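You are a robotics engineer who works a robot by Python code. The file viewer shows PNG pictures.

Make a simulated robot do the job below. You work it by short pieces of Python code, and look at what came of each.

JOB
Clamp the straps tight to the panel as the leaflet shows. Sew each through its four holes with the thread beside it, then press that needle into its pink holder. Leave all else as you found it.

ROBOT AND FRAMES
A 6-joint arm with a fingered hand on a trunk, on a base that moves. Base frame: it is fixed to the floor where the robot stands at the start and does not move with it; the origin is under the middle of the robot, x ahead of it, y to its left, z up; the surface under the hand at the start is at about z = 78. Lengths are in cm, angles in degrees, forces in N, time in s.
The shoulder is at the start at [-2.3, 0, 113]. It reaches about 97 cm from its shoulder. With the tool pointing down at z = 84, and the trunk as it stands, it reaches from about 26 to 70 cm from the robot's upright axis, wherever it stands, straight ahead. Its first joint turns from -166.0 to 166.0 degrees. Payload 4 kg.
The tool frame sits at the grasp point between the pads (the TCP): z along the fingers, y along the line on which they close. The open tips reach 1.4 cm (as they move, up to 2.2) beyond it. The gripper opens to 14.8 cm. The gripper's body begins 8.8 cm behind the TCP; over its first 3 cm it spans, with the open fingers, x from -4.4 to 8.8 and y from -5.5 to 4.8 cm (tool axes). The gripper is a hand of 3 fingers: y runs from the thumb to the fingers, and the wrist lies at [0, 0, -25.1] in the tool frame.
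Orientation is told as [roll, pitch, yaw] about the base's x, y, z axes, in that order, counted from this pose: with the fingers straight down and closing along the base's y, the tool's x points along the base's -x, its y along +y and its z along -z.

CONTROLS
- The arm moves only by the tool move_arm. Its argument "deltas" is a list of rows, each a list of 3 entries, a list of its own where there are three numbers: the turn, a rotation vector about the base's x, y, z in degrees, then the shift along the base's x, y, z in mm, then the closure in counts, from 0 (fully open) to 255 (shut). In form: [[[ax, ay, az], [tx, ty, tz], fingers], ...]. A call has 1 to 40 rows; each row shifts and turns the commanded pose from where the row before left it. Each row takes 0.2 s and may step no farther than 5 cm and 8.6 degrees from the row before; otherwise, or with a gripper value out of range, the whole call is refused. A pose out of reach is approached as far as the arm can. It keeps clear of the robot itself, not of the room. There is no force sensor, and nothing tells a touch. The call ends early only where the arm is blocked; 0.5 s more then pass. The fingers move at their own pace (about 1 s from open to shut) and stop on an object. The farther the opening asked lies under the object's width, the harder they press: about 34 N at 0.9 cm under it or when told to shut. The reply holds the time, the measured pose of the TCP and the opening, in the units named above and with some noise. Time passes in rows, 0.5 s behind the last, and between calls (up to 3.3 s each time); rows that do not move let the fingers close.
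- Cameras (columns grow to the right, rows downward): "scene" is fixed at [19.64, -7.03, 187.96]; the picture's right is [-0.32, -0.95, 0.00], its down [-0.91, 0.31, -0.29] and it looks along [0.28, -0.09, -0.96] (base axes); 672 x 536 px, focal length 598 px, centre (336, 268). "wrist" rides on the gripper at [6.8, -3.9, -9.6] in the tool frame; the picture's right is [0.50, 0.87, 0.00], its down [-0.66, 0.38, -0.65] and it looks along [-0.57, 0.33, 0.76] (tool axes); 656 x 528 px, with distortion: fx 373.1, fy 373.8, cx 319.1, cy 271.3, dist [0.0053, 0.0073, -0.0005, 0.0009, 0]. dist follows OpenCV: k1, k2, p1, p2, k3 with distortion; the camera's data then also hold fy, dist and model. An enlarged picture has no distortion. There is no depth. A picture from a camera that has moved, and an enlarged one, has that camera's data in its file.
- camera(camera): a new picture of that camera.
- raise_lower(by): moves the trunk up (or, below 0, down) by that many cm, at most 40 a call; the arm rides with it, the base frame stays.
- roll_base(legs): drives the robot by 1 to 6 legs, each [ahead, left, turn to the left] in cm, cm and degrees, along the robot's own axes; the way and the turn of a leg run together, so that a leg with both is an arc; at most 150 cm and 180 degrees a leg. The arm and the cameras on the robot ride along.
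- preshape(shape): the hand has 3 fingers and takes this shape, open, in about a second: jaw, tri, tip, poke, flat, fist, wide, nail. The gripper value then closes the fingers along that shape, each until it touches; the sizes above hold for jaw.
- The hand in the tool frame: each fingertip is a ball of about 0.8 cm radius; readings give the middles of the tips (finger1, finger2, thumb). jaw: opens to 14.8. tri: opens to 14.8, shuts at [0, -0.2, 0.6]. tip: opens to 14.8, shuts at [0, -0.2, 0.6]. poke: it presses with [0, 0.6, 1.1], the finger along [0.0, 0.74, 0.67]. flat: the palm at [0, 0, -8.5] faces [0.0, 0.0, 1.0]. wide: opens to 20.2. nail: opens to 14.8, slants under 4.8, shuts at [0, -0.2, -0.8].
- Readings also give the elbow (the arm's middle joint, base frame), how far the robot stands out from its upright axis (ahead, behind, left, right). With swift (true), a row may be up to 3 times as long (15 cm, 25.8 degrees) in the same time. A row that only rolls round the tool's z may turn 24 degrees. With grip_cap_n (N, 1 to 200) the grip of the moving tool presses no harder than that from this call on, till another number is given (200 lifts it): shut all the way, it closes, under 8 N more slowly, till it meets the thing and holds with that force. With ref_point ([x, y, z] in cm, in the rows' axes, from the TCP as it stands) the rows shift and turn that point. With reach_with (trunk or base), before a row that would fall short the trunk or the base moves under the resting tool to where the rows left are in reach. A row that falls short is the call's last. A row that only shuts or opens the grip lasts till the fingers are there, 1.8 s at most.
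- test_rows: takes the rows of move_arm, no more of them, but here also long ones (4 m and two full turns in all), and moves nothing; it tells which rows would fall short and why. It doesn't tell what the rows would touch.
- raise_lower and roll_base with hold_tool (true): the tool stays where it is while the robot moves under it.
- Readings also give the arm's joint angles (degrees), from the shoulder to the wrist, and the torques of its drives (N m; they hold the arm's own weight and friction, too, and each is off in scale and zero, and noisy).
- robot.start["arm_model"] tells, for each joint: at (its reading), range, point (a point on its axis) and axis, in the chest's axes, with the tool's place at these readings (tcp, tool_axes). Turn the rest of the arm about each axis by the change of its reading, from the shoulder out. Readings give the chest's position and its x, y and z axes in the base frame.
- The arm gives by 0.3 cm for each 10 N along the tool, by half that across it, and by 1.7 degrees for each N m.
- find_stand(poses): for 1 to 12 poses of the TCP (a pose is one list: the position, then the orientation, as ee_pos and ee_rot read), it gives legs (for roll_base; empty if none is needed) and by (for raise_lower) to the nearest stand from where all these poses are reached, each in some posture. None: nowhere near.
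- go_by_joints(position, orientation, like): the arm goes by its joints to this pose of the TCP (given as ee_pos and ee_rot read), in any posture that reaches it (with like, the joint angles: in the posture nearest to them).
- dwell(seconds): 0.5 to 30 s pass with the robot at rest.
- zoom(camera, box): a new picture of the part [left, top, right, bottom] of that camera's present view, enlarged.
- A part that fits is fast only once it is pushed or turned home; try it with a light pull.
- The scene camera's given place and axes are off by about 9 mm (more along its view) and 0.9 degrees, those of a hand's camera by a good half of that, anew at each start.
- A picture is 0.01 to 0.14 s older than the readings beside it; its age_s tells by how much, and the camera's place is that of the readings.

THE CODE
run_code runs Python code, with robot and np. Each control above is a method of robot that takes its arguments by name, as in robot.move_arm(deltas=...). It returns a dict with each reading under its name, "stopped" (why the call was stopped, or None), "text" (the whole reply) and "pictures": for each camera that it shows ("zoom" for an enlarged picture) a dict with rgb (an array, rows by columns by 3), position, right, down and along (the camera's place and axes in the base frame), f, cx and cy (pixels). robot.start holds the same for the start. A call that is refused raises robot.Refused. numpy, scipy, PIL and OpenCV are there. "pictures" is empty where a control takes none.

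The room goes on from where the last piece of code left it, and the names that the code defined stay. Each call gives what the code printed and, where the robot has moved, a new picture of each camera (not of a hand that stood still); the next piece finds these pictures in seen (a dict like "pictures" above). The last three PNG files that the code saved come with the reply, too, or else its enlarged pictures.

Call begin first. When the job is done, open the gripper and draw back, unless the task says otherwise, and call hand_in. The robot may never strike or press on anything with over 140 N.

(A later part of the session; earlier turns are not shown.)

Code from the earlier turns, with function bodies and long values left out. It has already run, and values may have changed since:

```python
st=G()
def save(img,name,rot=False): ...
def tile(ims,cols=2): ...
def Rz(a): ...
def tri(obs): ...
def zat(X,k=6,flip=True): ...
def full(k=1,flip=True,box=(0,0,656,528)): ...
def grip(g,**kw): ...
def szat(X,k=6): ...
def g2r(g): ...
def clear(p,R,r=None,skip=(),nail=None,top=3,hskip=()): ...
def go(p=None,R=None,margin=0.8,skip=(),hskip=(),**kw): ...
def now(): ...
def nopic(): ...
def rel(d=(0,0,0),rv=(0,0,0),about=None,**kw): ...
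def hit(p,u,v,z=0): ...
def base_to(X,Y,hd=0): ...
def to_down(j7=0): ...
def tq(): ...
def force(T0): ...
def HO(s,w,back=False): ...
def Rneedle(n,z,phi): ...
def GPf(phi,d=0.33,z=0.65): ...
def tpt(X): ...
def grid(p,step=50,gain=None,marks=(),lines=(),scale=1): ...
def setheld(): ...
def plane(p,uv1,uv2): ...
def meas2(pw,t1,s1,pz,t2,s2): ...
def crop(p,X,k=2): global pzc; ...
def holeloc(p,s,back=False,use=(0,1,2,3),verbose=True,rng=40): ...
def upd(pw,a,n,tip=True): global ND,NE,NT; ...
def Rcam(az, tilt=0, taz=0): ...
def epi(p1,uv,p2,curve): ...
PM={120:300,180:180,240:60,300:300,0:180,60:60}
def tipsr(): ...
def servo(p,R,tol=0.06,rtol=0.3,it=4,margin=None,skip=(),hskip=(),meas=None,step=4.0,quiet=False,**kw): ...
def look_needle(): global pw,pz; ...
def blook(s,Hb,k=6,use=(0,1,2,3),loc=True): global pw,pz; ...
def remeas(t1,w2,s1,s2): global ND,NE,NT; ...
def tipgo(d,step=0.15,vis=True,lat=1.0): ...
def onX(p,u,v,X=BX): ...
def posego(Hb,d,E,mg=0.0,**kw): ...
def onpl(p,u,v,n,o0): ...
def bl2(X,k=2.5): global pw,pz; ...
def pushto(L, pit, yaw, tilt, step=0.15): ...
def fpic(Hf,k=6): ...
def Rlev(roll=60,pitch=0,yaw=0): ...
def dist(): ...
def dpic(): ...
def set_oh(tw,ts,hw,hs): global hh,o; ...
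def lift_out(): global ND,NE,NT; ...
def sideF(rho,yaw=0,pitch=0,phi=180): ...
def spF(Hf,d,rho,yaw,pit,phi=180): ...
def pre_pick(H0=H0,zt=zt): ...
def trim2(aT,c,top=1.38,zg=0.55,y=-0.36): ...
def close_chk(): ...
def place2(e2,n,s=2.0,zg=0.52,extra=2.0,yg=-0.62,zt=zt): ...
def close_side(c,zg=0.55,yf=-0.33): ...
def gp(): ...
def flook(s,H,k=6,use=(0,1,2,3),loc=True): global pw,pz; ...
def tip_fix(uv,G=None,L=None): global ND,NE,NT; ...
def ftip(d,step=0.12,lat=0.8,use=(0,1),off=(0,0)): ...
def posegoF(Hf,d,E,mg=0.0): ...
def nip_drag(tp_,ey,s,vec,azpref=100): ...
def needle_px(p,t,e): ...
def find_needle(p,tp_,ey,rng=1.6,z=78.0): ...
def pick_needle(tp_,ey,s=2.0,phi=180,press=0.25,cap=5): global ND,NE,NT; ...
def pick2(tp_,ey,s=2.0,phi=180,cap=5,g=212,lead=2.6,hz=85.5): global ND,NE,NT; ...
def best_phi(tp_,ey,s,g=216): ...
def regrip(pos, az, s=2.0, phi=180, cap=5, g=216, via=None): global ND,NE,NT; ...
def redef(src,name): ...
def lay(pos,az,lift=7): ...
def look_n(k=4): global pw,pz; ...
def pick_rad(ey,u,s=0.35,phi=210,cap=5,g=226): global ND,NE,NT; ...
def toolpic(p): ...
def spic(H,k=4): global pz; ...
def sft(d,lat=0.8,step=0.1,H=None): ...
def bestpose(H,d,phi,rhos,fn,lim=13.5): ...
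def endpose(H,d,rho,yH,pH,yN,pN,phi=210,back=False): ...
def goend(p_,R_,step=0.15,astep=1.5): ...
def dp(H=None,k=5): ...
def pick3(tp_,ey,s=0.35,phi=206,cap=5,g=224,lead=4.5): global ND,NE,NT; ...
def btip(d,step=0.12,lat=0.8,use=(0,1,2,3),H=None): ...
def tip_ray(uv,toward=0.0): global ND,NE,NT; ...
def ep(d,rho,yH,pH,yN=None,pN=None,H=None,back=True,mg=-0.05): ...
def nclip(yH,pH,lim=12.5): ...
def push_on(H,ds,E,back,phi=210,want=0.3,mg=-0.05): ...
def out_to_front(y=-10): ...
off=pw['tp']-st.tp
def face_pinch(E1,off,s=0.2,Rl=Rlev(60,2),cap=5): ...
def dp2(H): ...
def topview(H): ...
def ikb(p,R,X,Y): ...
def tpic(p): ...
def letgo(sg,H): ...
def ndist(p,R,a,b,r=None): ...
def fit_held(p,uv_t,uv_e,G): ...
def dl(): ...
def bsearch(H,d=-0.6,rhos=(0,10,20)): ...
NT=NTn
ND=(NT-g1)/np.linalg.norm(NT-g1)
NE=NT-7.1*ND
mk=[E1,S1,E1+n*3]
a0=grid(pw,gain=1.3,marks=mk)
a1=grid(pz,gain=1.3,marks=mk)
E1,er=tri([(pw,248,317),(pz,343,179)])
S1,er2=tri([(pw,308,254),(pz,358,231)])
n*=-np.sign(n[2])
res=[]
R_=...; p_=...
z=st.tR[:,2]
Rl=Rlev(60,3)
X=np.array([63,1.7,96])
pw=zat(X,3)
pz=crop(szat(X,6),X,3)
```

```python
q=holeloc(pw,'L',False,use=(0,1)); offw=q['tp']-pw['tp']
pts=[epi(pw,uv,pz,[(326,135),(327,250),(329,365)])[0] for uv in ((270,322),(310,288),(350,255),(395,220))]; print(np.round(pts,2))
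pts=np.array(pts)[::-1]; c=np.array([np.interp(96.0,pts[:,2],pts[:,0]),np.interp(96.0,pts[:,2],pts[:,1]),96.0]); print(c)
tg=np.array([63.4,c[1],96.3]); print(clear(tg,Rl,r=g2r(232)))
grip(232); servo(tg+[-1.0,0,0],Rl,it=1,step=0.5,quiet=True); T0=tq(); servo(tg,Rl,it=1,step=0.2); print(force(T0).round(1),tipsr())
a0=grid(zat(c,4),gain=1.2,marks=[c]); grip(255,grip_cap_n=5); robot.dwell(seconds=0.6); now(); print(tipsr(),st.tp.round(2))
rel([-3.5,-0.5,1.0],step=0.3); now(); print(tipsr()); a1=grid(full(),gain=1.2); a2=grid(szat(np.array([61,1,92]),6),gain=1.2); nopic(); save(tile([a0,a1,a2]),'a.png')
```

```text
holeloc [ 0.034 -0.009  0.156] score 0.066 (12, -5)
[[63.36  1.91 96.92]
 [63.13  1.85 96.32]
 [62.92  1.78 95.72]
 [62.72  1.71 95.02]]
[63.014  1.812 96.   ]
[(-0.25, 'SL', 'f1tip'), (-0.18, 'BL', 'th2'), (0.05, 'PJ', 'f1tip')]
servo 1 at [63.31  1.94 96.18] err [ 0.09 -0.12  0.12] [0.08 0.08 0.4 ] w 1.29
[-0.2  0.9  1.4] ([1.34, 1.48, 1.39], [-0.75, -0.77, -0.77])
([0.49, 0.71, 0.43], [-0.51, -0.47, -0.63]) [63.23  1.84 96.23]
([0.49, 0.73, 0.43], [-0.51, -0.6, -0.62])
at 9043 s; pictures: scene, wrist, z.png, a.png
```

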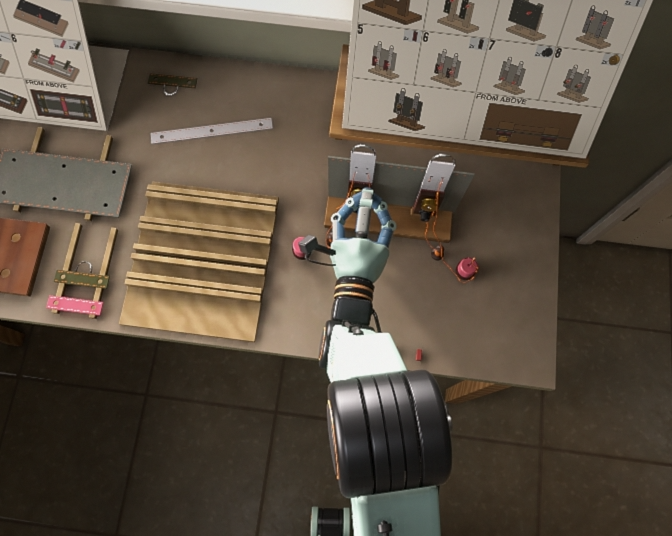

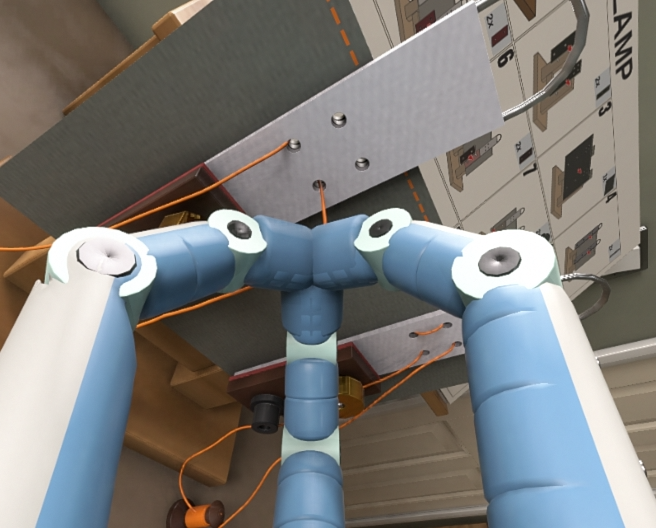

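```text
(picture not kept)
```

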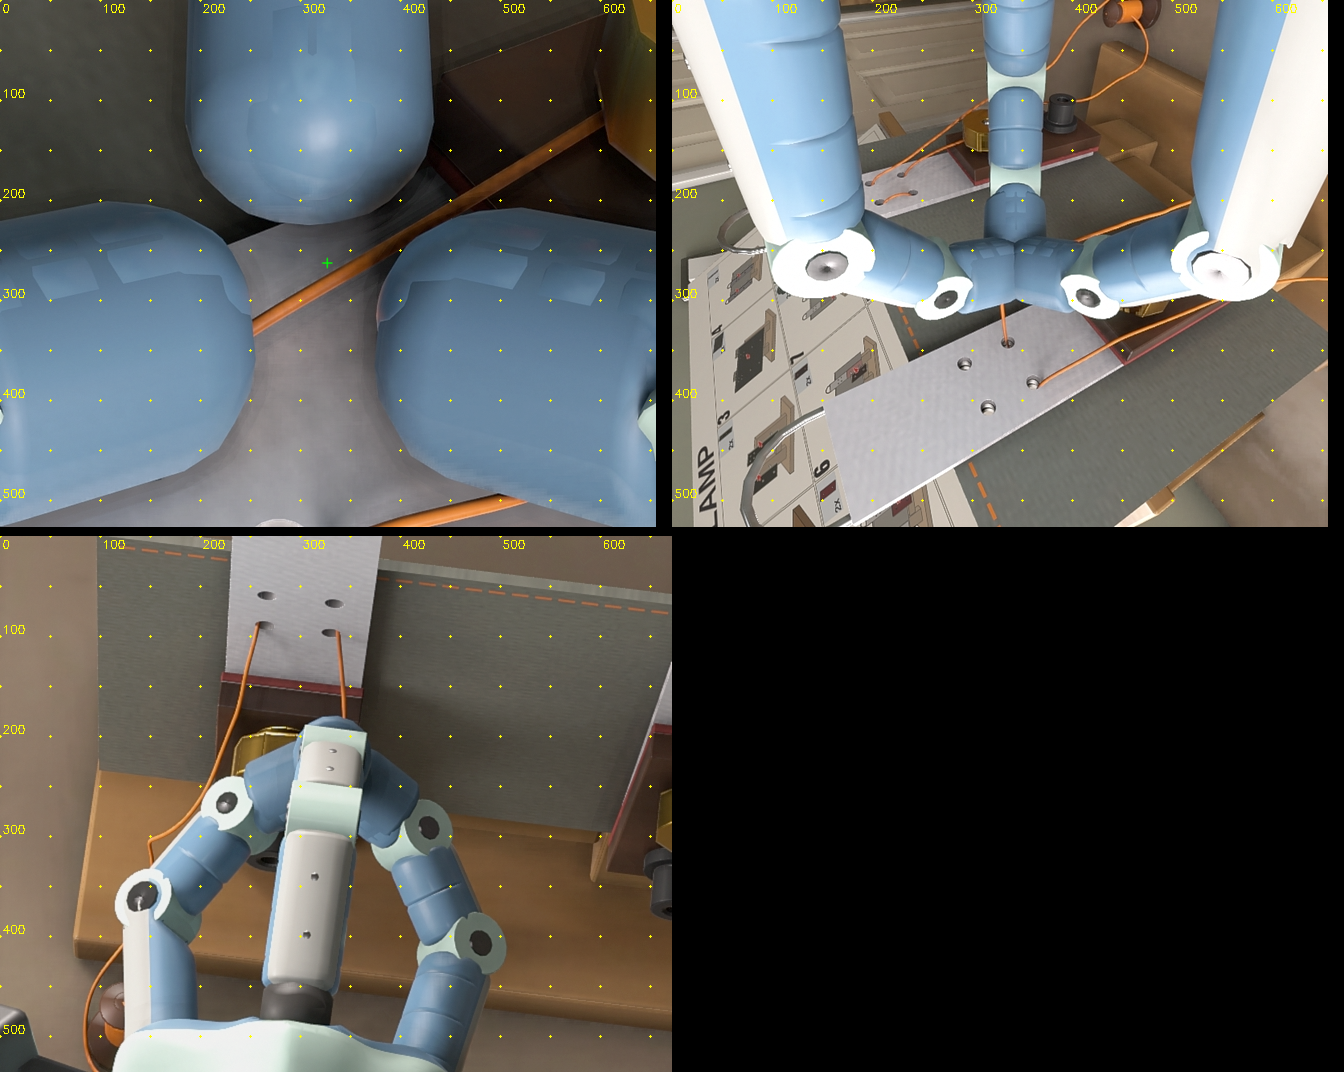

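```python
Hf=HO('L','LI')
def dl2(H):
    now(); print('drawn %.1f'%np.linalg.norm(tpt([0,0,-0.5])-H),tipsr()); return grid(szat(np.array([59,3.5,86]),4.5),gain=1.3)[:,170:500]
go([58.5,0.5,102],quiet=True,step=0.6); ims=[dl2(Hf)]
for P_ in ([49,-4,107],[46,-5.5,110.5],[44.6,-6.2,112]):
    go(P_,quiet=True,step=0.7); ims.append(dl2(Hf))
nopic(); save(tile(ims,4),'a.png')
```

```text
drawn 7.5 ([0.49, 0.73, 0.43], [-0.51, -0.6, -0.62])
drawn 18.9 ([0.49, 0.73, 0.43], [-0.51, -0.6, -0.62])
drawn 23.6 ([0.49, 0.73, 0.43], [-0.51, -0.6, -0.62])
drawn 25.6 ([0.49, 0.73, 0.43], [-0.51, -0.6, -0.62])
at 9059 s; pictures: scene, wrist, z.png, a.png
```

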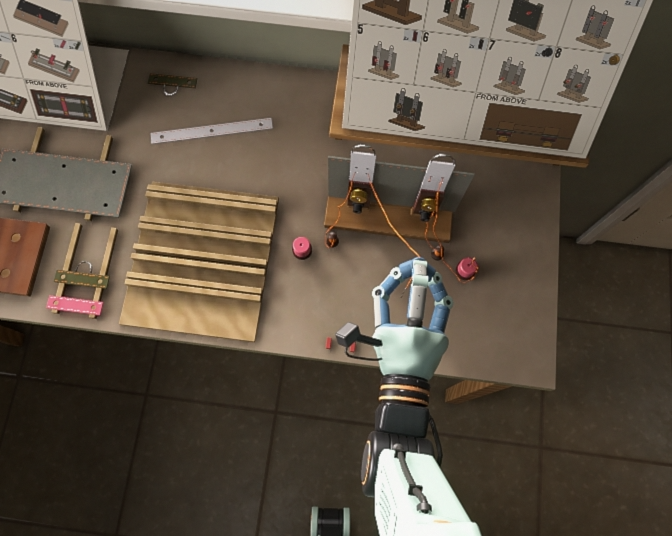

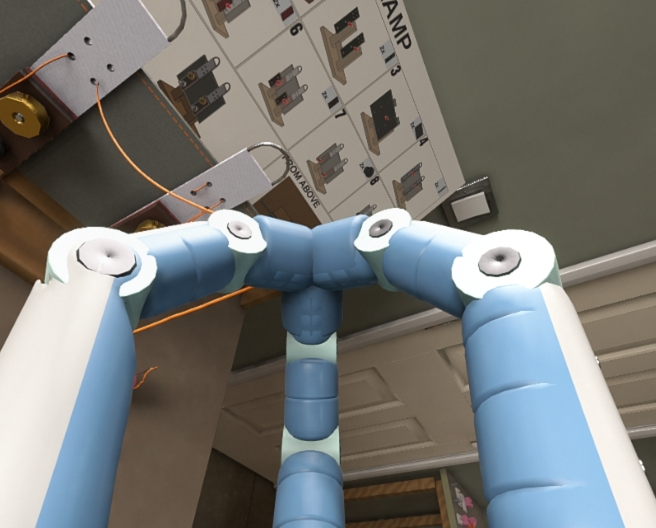

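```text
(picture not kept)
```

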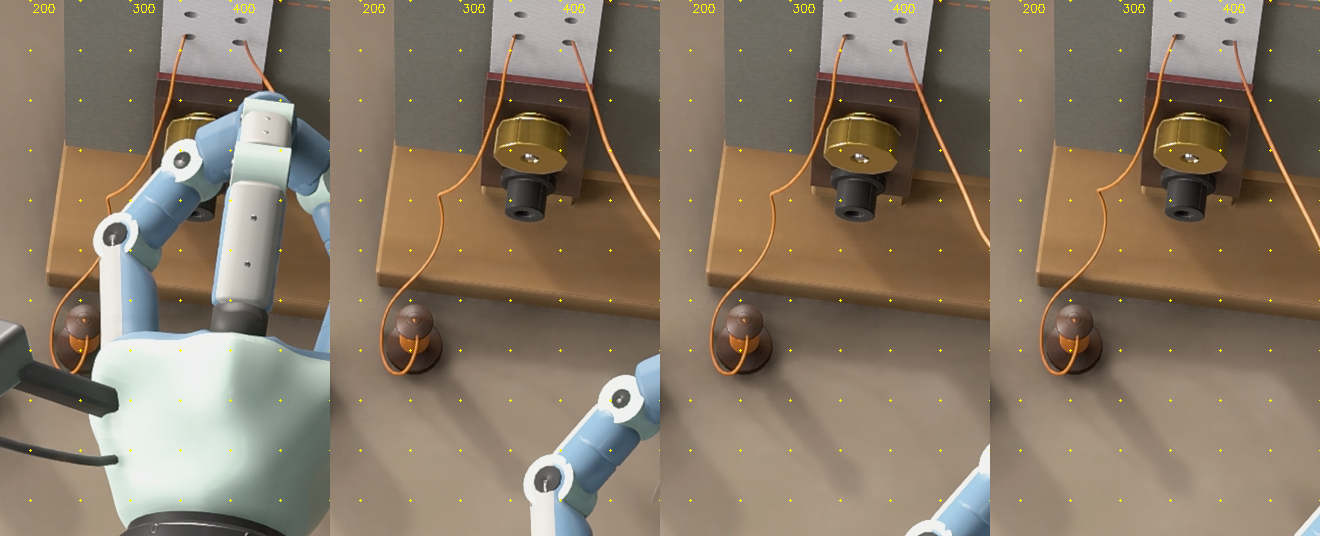

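```python
ims=[]
for P_ in ([44,-6.5,114],[43.5,-6.7,115.7],[43,-7,117.4]):
    go(P_,quiet=True,step=0.4); ims.append(dl2(Hf))
nopic(); save(tile(ims,4),'a.png')
```

```text
Traceback (most recent call last):
  File "code30", line 49, in go
    return mv(p,R,**kw)
  File "code12", line 3, in mv
    return move(None if pW is None else w2b(pW), None if RWt is None else RW@RWt, **kw)
  File "code6", line 18, in move
    r=send(rows_to(st.p,st.R,p,R,g,step,astep,n),**kw)
  File "code18", line 11, in send
    if 'every row is in reach' not in t: raise RuntimeError(t)
                                         ^^^^^^^^^^^^^^^^^^^^^
RuntimeError: would fall short: row 2, 6 (row 2: joint 3 at its end (1 is at the shoulder); short by 0.5 cm and 0.0 degrees; the last pose is in reach with the trunk moved by -5.0 cm; with reach_with the robot looks for a place from which the rows are in reach)
fingertips at the last pose, as now bent (base frame): [[36.1, -24.8, 114.5], [35.7, -25.3, 113.7], [36.2, -24.4, 113.8]]
at 9059 s; pictures: scene, wrist
```

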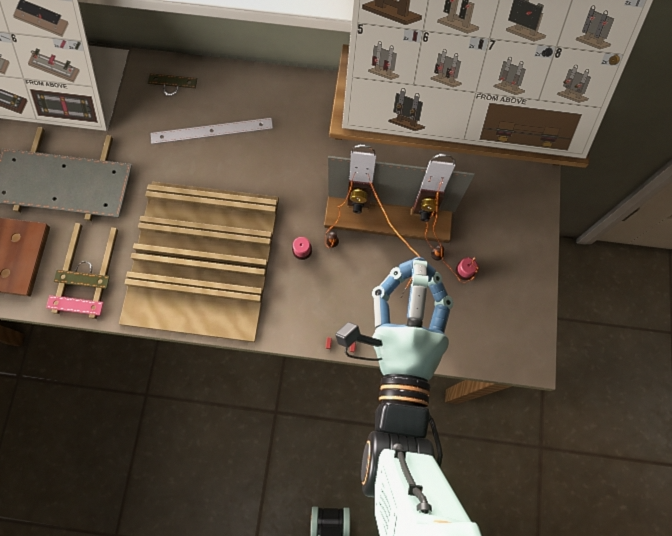

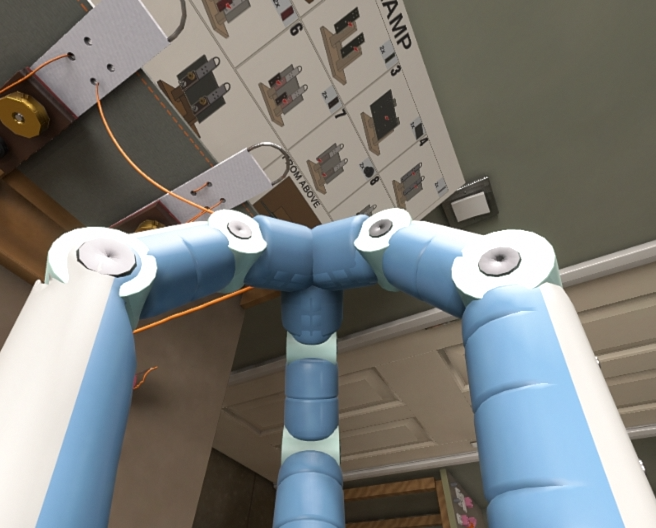

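```python
ims=[]
for P_ in ([46,-6.5,116.5],[46,-6.7,119],[46,-7,121.3]):
    go(P_,quiet=True,step=0.4); ims.append(dl2(Hf))
nopic(); save(tile(ims,4),'a.png')
```

```text
drawn 27.7 ([0.49, 0.73, 0.43], [-0.51, -0.6, -0.62])
drawn 29.3 ([0.49, 0.73, 0.43], [-0.51, -0.6, -0.62])
drawn 31.4 ([0.49, 0.73, 0.43], [-0.51, -0.6, -0.62])
at 9066 s; pictures: scene, wrist, z.png, a.png
```

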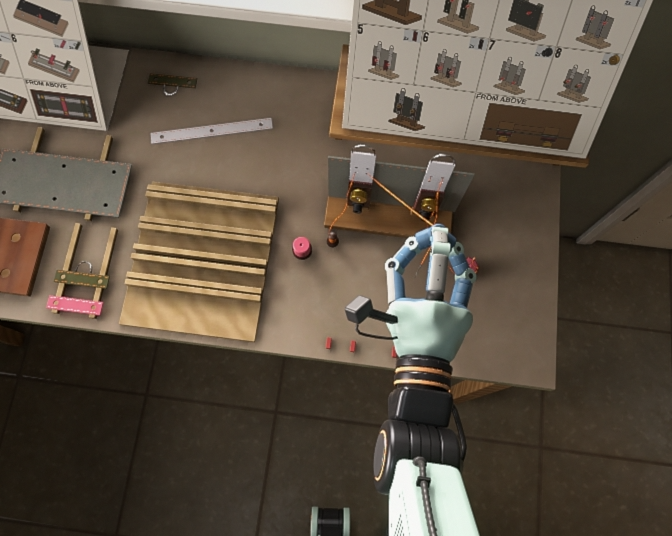

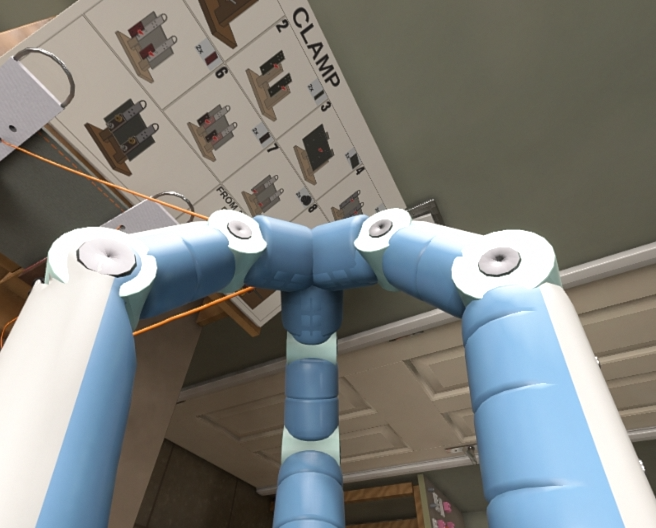

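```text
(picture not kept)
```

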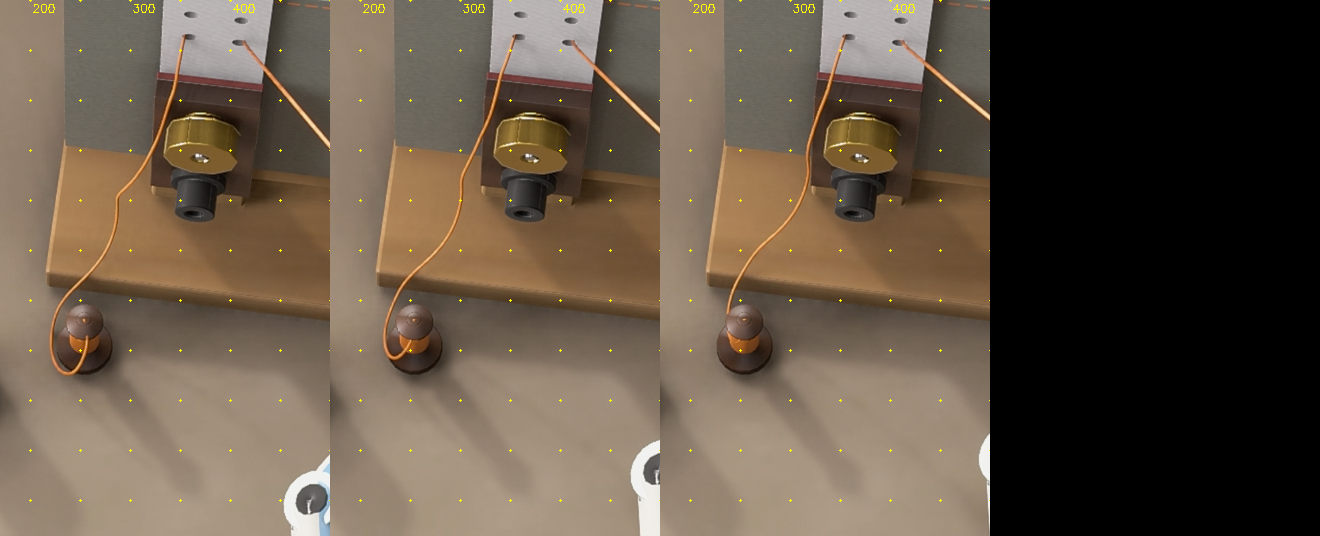

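```python
Rl2=Rlev(60,15); go([48,-12,108],Rl2,quiet=True,step=0.8); go([47,-17,99],Rl2,quiet=True,step=0.6); robot.dwell(seconds=3); now(); ims=[grid(szat(np.array([47,-10,84]),3.5),gain=1.3)]
for th in (12,25,40,55):
    go([47,-17+18.3*np.sin(np.radians(th)),78+18.3*np.cos(np.radians(th))],Rl2,quiet=True,step=0.5)
go([47,-1.0,85.5],Rl2,quiet=True,step=0.5); robot.dwell(seconds=1); now(); ims.append(grid(szat(np.array([47,-7,80]),3.5),gain=1.3)); nopic(); save(tile(ims),'a.png')
```

```text
at 9092 s; pictures: scene, wrist, z.png, a.png
```

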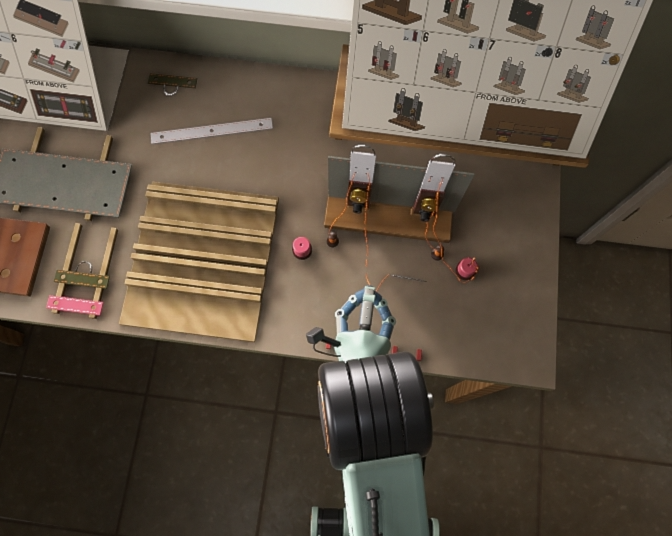

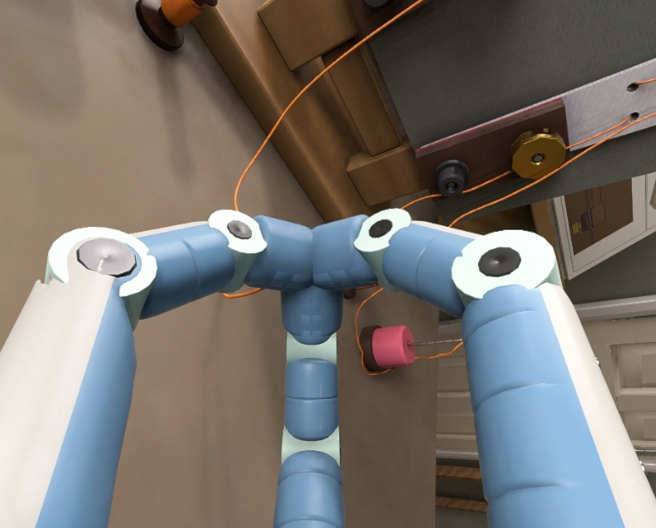

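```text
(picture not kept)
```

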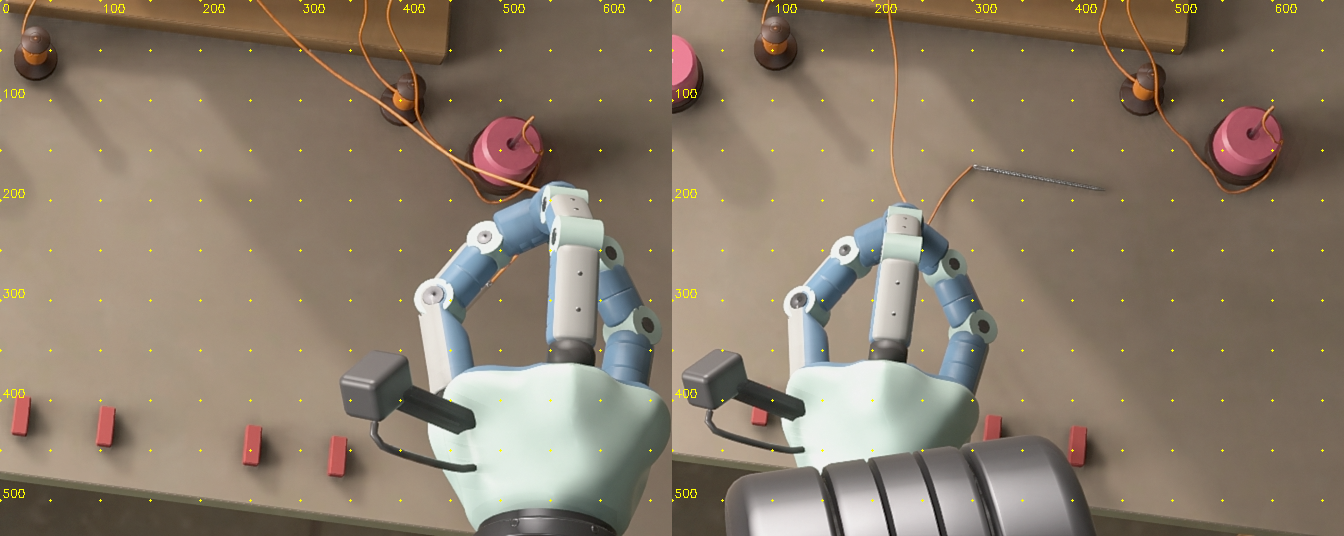

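```python
go([44,3,85],Rlev(60,25),quiet=True,step=0.6); grip(205); rel([-1.5,0,0.5],step=0.5); rel([0,0,8],step=2); a0=grid(szat(np.array([48,-3,80]),3.5),gain=1.3)
to_down(0); base_to(2,-9.8); now(); grip(200); go([48,-3,88],Rcam(150),quiet=True); now(); p=full(); nopic(); save(tile([a0,grid(p,gain=1.3)]),'a.png')
```

```text
t 9104.9 W [ 51.17  -7.82 100.38] [ 82.4  48.  -93.4] w 2.86 J [-1, 31, 134, 0, -79, 48]
t 9107.8 W [ 40.04  -8.43 101.04] [  16.3    6.9 -110.6] w 2.86 J [0, 5, 119, 0, 30, 24]
t 9109.3 W [32.88 -9.11 98.07] [ -0.5  -0.2 -88.1] w 2.86 J [0, 8, 119, 0, 45, 0]
base [  1.5  -10.29   0.  ] 1.9800000000000004 None
at 9118 s; pictures: scene, wrist, z.png, a.png
```

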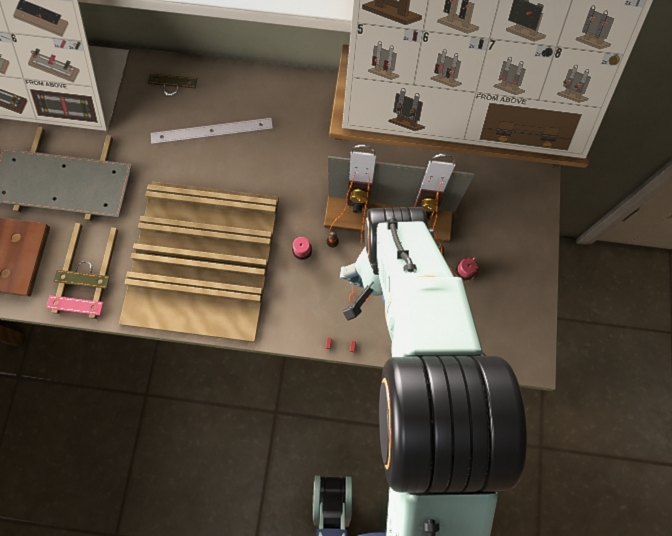

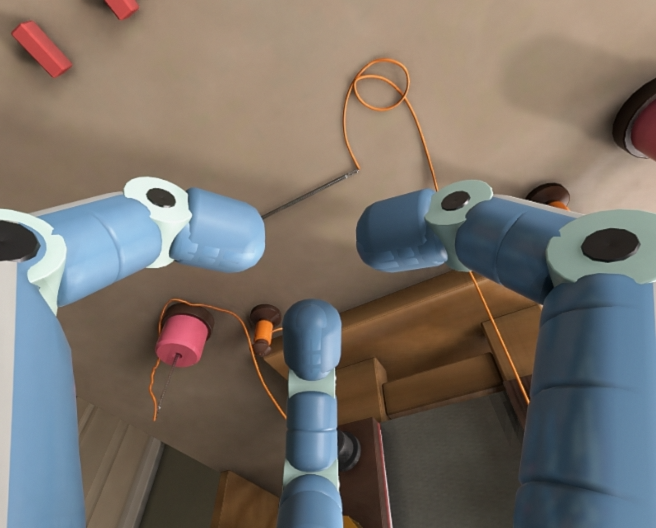

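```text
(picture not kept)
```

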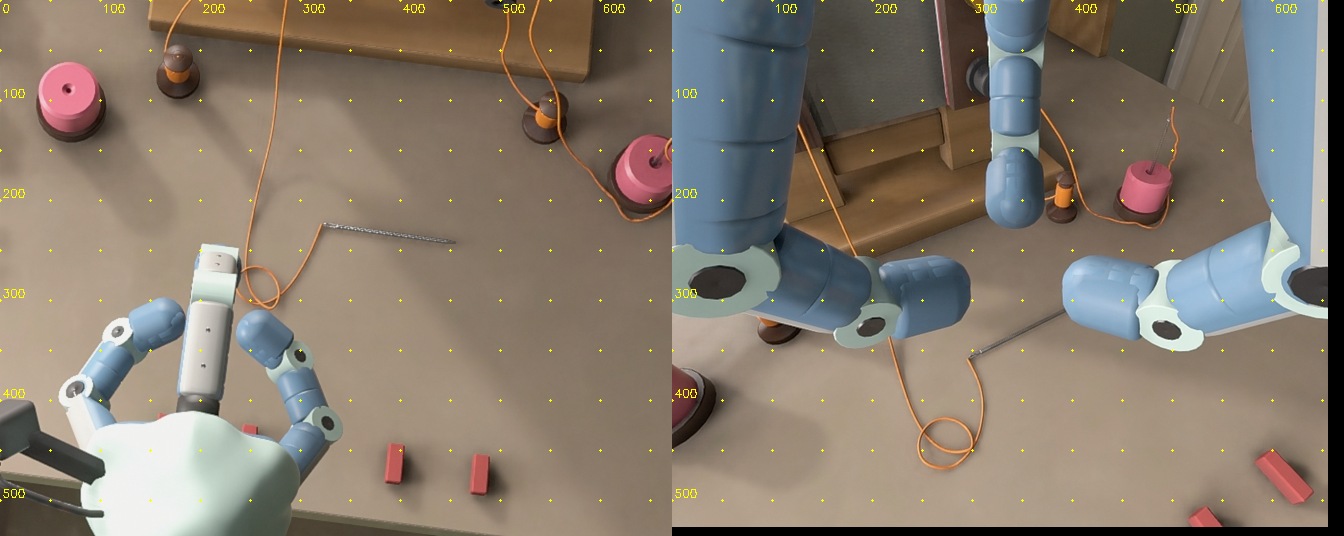

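```python
eL=hit(p,297,357,78); tL=hit(p,390,312,78); tL=eL+(tL-eL)/np.linalg.norm(tL-eL)*7.1
go([49.5,-1.5,86.5],Rcam(170),quiet=True); ims=pick3(tL,eL,s=0.52,phi=204); print(st.last['joint angles']); nopic(); save(tile(ims[1:]),'a.png')
```

```text
needle tip [50.46 -8.86 78.  ] eye [50.55 -1.76 78.  ] score 22.2
needle tip [50.44 -8.88 78.  ] eye [50.53 -1.78 78.  ] score 22.5
v [-0.009  0.     0.   ]
(5.07, 'jigbase', 'f21')
[0.13 0.16 0.1 ]
([0.67, 0.72, 0.66], [-0.68, -0.68, -0.67])
[-6.2, 37.2, 0.0, 99.5, -1.0, 34.6, -14.1]
at 9135 s; pictures: scene, wrist, z.png, a.png
```

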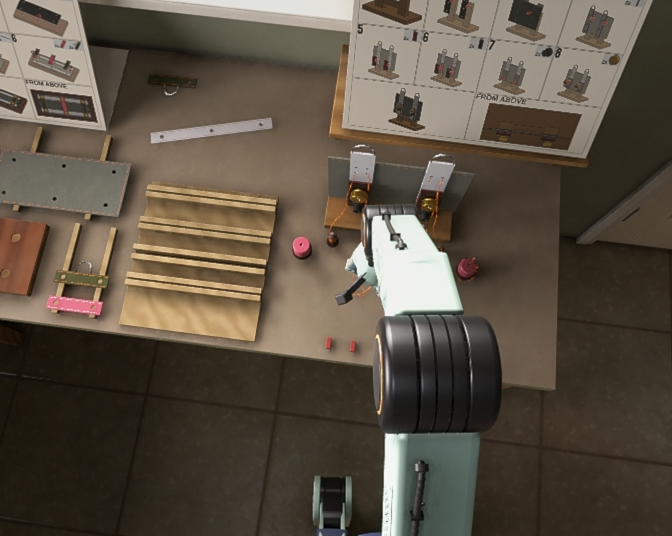

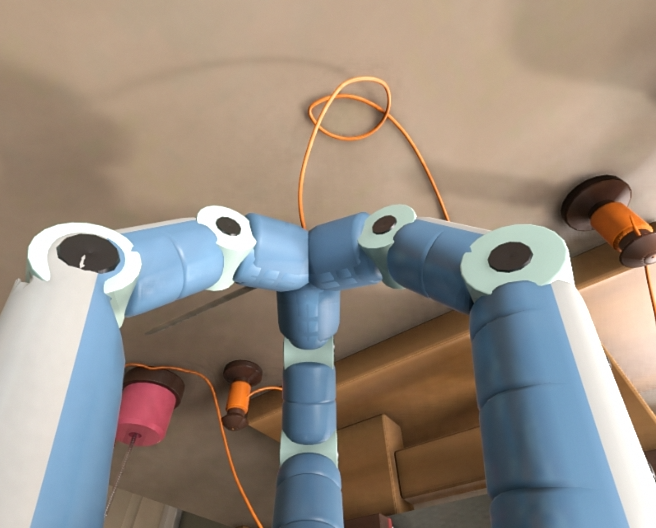

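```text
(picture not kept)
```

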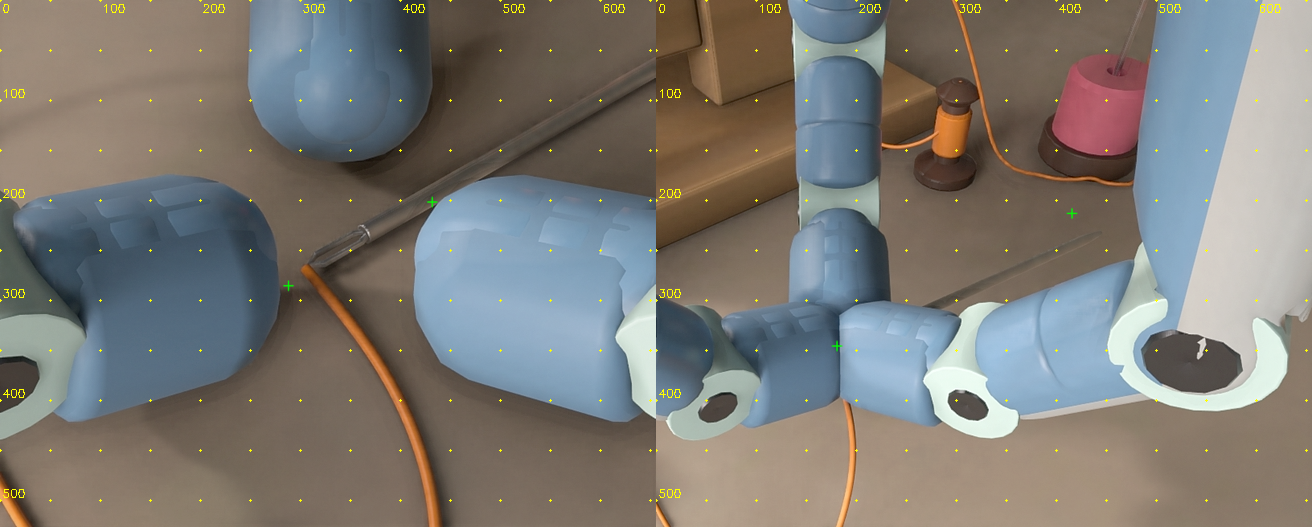

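```python
now(); print(st.tp,tipsr())
pw=zat(tpt(NT-ND*3),1.6); tip_fix((446,233),G=np.array([-0.3,-0.15,-0.1]),L=6.6)
go([46,-3,96],sideF(0,-90,0,210)[0],quiet=True,step=1.0,astep=5); now(); a0=grid(full(),gain=1.3)
go([46,-1,102],sideF(0,-30,0,210)[0],quiet=True,step=1.0,astep=5); go([51,1.8,100],sideF(38,0,0,210)[0],quiet=True,step=1.0,astep=4); robot.dwell(seconds=1); now(); print(st.last['joint angles'],tipsr())
X=tpt(NT-ND*1.8); pw=zat(X,3); pz=crop(szat(X,6),X,2); mk=[tpt(NT),tpt(NE)]; nopic(); save(tile([grid(pw,gain=1.3,marks=mk),grid(pz,gain=1.3,marks=mk),a0,grid(szat(np.array([53,1,85]),4),gain=1.3)]),'a.png')
```

```text
[50.614 -2.23  82.366] ([0.67, 0.72, 0.66], [-0.68, -0.68, -0.67])
NT [-5.86 -3.7  -0.36] ND [-0.842 -0.537 -0.04 ] G [-0.3  -0.15 -0.1 ]
[6.0, 25.7, 0.0, 95.8, 43.8, 63.8, -152.5] ([0.67, 0.72, 0.66], [-0.68, -0.68, -0.67])
at 9147 s; pictures: scene, wrist, z.png, a.png
```

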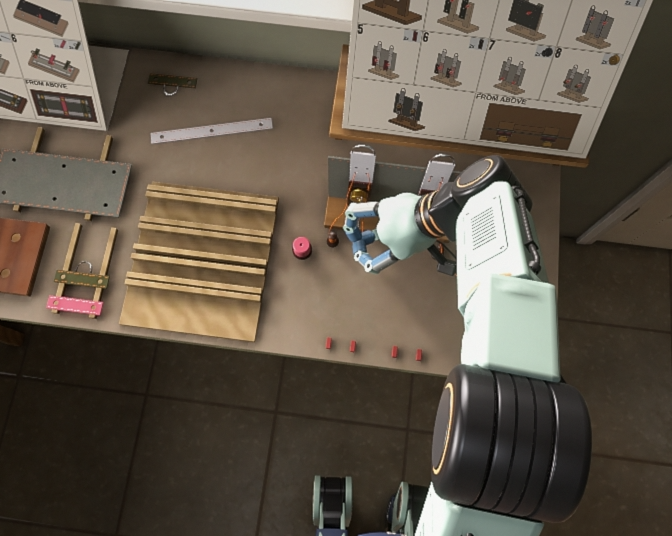

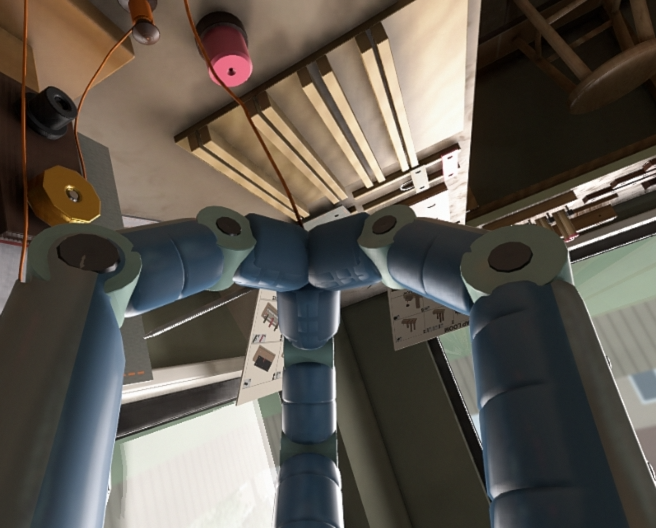

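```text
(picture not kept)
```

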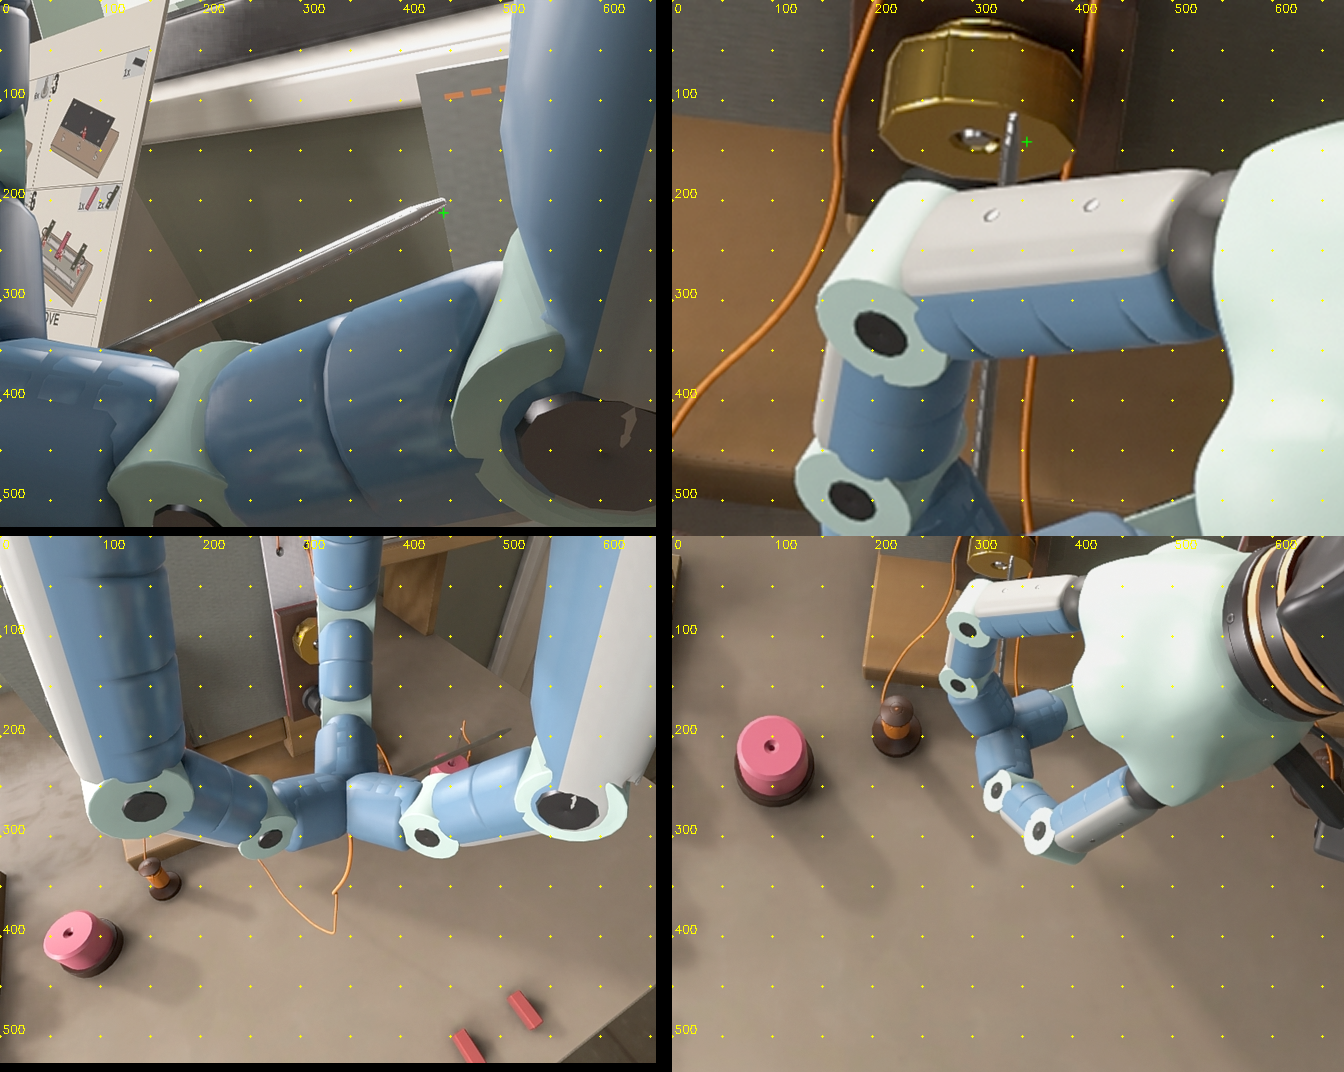

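```python
a,n=meas2(pw,(445,202),(140,338),pz,(341,113),(311,460)); upd(pw,a,n); print(NT,NE,ND); assert 6.7<np.linalg.norm(NT)<7.6 and np.linalg.norm(NE)<0.9
Hf=HO('L','UI'); E=(28,0,0); p_,R_=spF(Hf,-0.7,*E,210); go(p_+[-1.5,0,0],R_,quiet=True,step=1,astep=4); servo(p_,R_,it=2,step=0.4); flook('L',Hf,k=5,use=(0,1))
```

```text
end [ 58.265   2.197 100.182] [0.03, 0.03] dir [0.999 0.037 0.006] | tool [-6.25 -3.69 -0.27] [-0.859 -0.512 -0.019]
[-6.253 -3.693 -0.269] [-0.156 -0.057 -0.137] [-0.859 -0.512 -0.019]
servo 2 at [55.72  1.81 99.22] err [-0.06  0.03  0.02] [-0.18 -0.03 -0.  ] w 0.0
holeloc [0.037 0.002 0.175] score 0.117 (-2, 23)
tip-hole [-0.61 -0.03  0.15]
at 9152 s; pictures: scene, wrist, z.png, a.png
```

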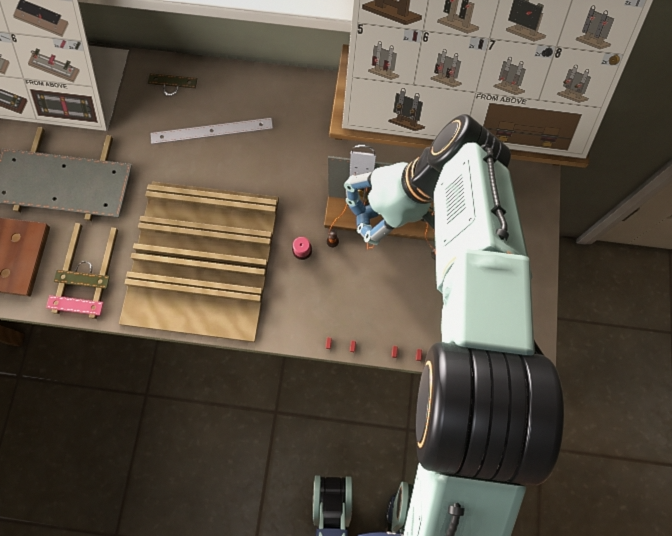

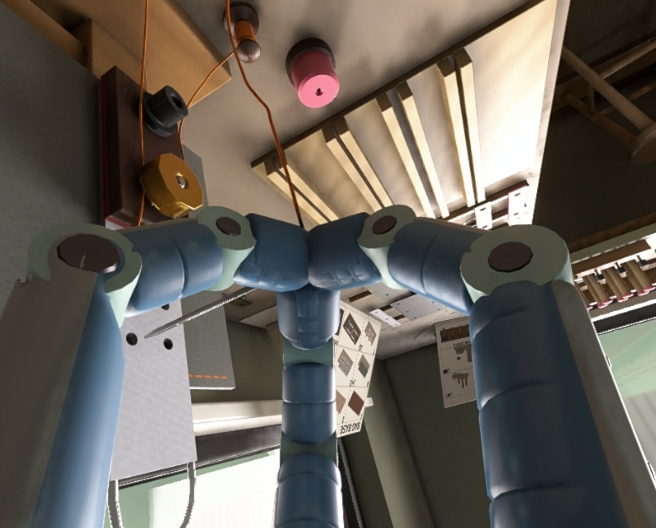

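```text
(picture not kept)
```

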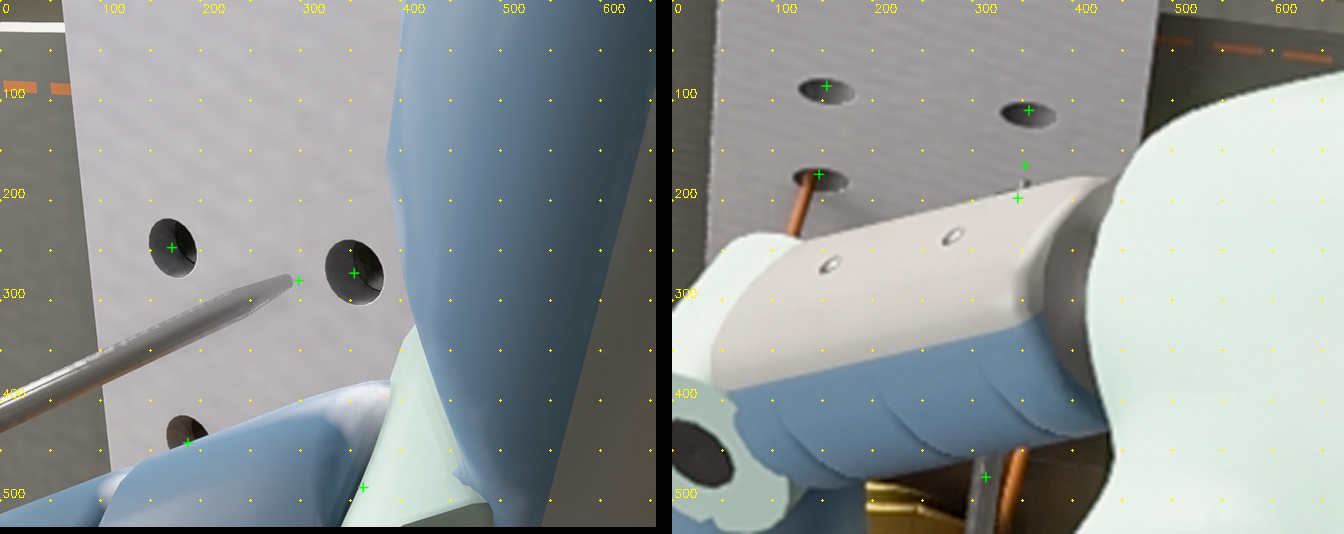

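```python
t,er=tri([(pw,291,279),(pz,354,176)]); NTn=pw['tR'].T@(t-pw['tp']); print(t-Hf,er,NTn-NT); assert np.linalg.norm(NTn-NT)<0.4; NT=NTn; NE=NT-7.1*ND; setheld()
ims=[ftip(d,use=(0,)) for d in (-0.3,-0.05,0.2,0.5)]; nopic(); save(tile(ims,4),'a.png')
```

```text
[-0.723 -0.057  0.197] [0.01, 0.01] [ 0.104  0.057 -0.054]
d -0.3 [-0.13  0.02  0.14] ([0.67, 0.72, 0.66], [-0.68, -0.68, -0.67])
d -0.05 [-0.09  0.06  0.02] ([0.67, 0.72, 0.66], [-0.68, -0.68, -0.67])
d 0.2 [ 0.2   0.03 -0.03] ([0.67, 0.72, 0.66], [-0.68, -0.68, -0.67])
d 0.5 [ 0.59 -0.01 -0.02] ([0.67, 0.72, 0.66], [-0.68, -0.68, -0.67])
at 9159 s; pictures: scene, wrist, z.png, a.png
```

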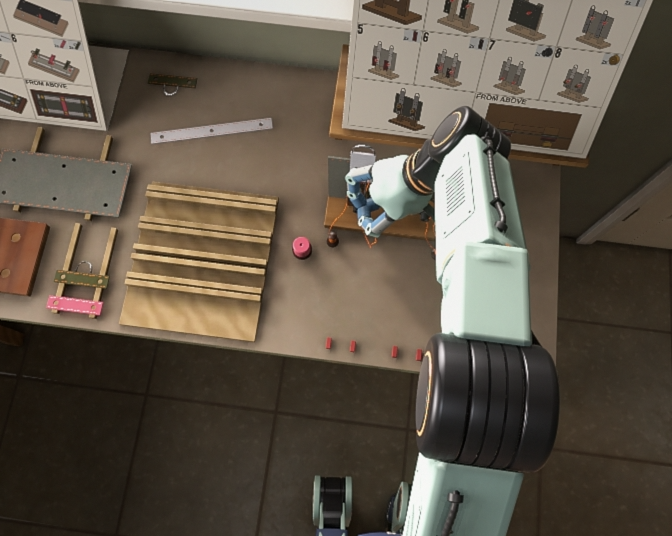

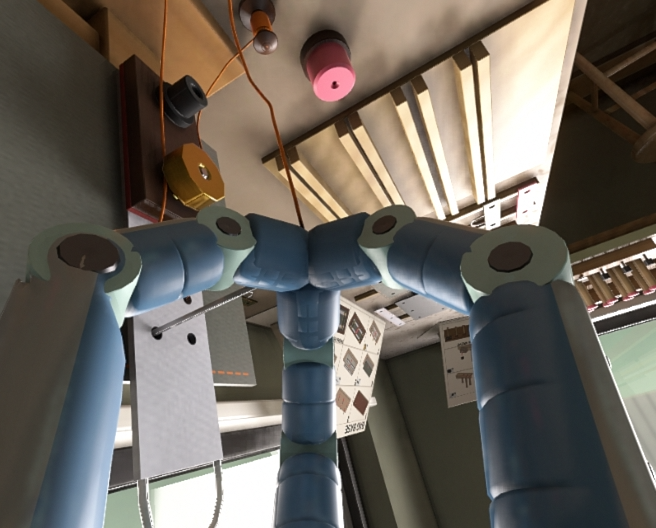

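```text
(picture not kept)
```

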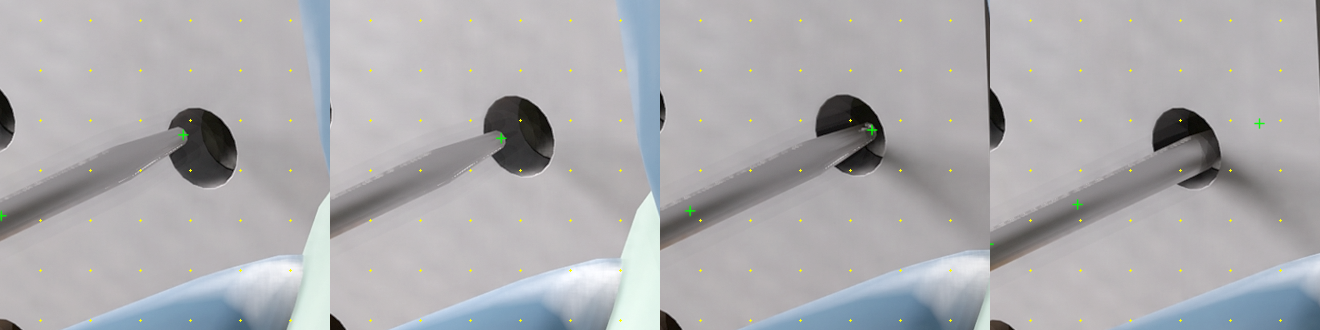

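```python
t0=tipsr(); ims=[ftip(d,use=(0,),lat=0.6) for d in (0.85,1.2,1.6)]
if np.abs(np.array(tipsr()[0])-t0[0]).max()<0.2:
    E,im2=push_on(Hf,(2.3,3.0,3.5,3.9,4.3,4.65,4.95,5.2),E,False)
    nopic(); save(tile(ims+[i[:330,:330] for i in im2[1::2]],4),'a.png')
else: nopic(); save(tile(ims,4),'a.png')
```

```text
d 0.85 [ 0.75 -0.03 -0.02] ([0.67, 0.72, 0.66], [-0.68, -0.68, -0.67])
d 1.2 [ 1.09 -0.21 -0.01] ([0.67, 0.72, 0.66], [-0.68, -0.68, -0.67])
d 1.6 [ 1.42  0.07 -0.06] ([0.67, 0.72, 0.66], [-0.68, -0.68, -0.67])
2.3 (1.65, 'PJ', 'th1') (np.int64(28), np.int64(0), np.int64(3))
[ 0.2  -0.05  0.07] (1.44, 'PJ', 'th1') ([0.67, 0.72, 0.66], [-0.68, -0.68, -0.67])
3.0 (1.38, 'PJ', 'th1') (np.int64(28), np.int64(-3), np.int64(9))
[-0.14 -0.02 -0.05] (1.53, 'PJ', 'th1') ([0.67, 0.72, 0.66], [-0.68, -0.68, -0.67])
3.5 (1.04, 'PJ', 'th1') (np.int64(23), np.int64(-3), np.int64(12))
[ 0.15 -0.02 -0.07] (0.91, 'PJ', 'th1') ([0.67, 0.72, 0.66], [-0.68, -0.68, -0.67])
3.9 (0.95, 'PJ', 'th1') (np.int64(18), np.int64(-3), np.int64(15))
[-0.08  0.16 -0.02] (1.02, 'PJ', 'th1') ([0.67, 0.72, 0.66], [-0.68, -0.68, -0.67])
4.3 (0.74, 'PJ', 'th1') (np.int64(8), np.int64(0), np.int64(15))
[ 0.1  -0.06 -0.05] (0.63, 'PJ', 'th1') ([0.67, 0.72, 0.66], [-0.68, -0.68, -0.67])
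4.65 (0.56, 'SL', 'f21') (np.int64(-2), np.int64(3), np.int64(15))
[-0.04 -0.05  0.08] (0.6, 'SL', 'f21') ([0.67, 0.72, 0.66], [-0.68, -0.68, -0.67])
4.95 (0.41, 'PJ', 'th1') (np.int64(-2), np.int64(3), np.int64(18))
[-0.13 -0.05 -0.02] (0.51, 'PJ', 'th1') ([0.67, 0.72, 0.66], [-0.68, -0.68, -0.67])
5.2 (0.27, 'SL', 'f21') (np.int64(-2), np.int64(3), np.int64(21))
[ 0.09 -0.03 -0.04] (0.19, 'SL', 'f21') ([0.67, 0.72, 0.66], [-0.68, -0.68, -0.67])
at 9182 s; pictures: scene, wrist, z.png, a.png
```

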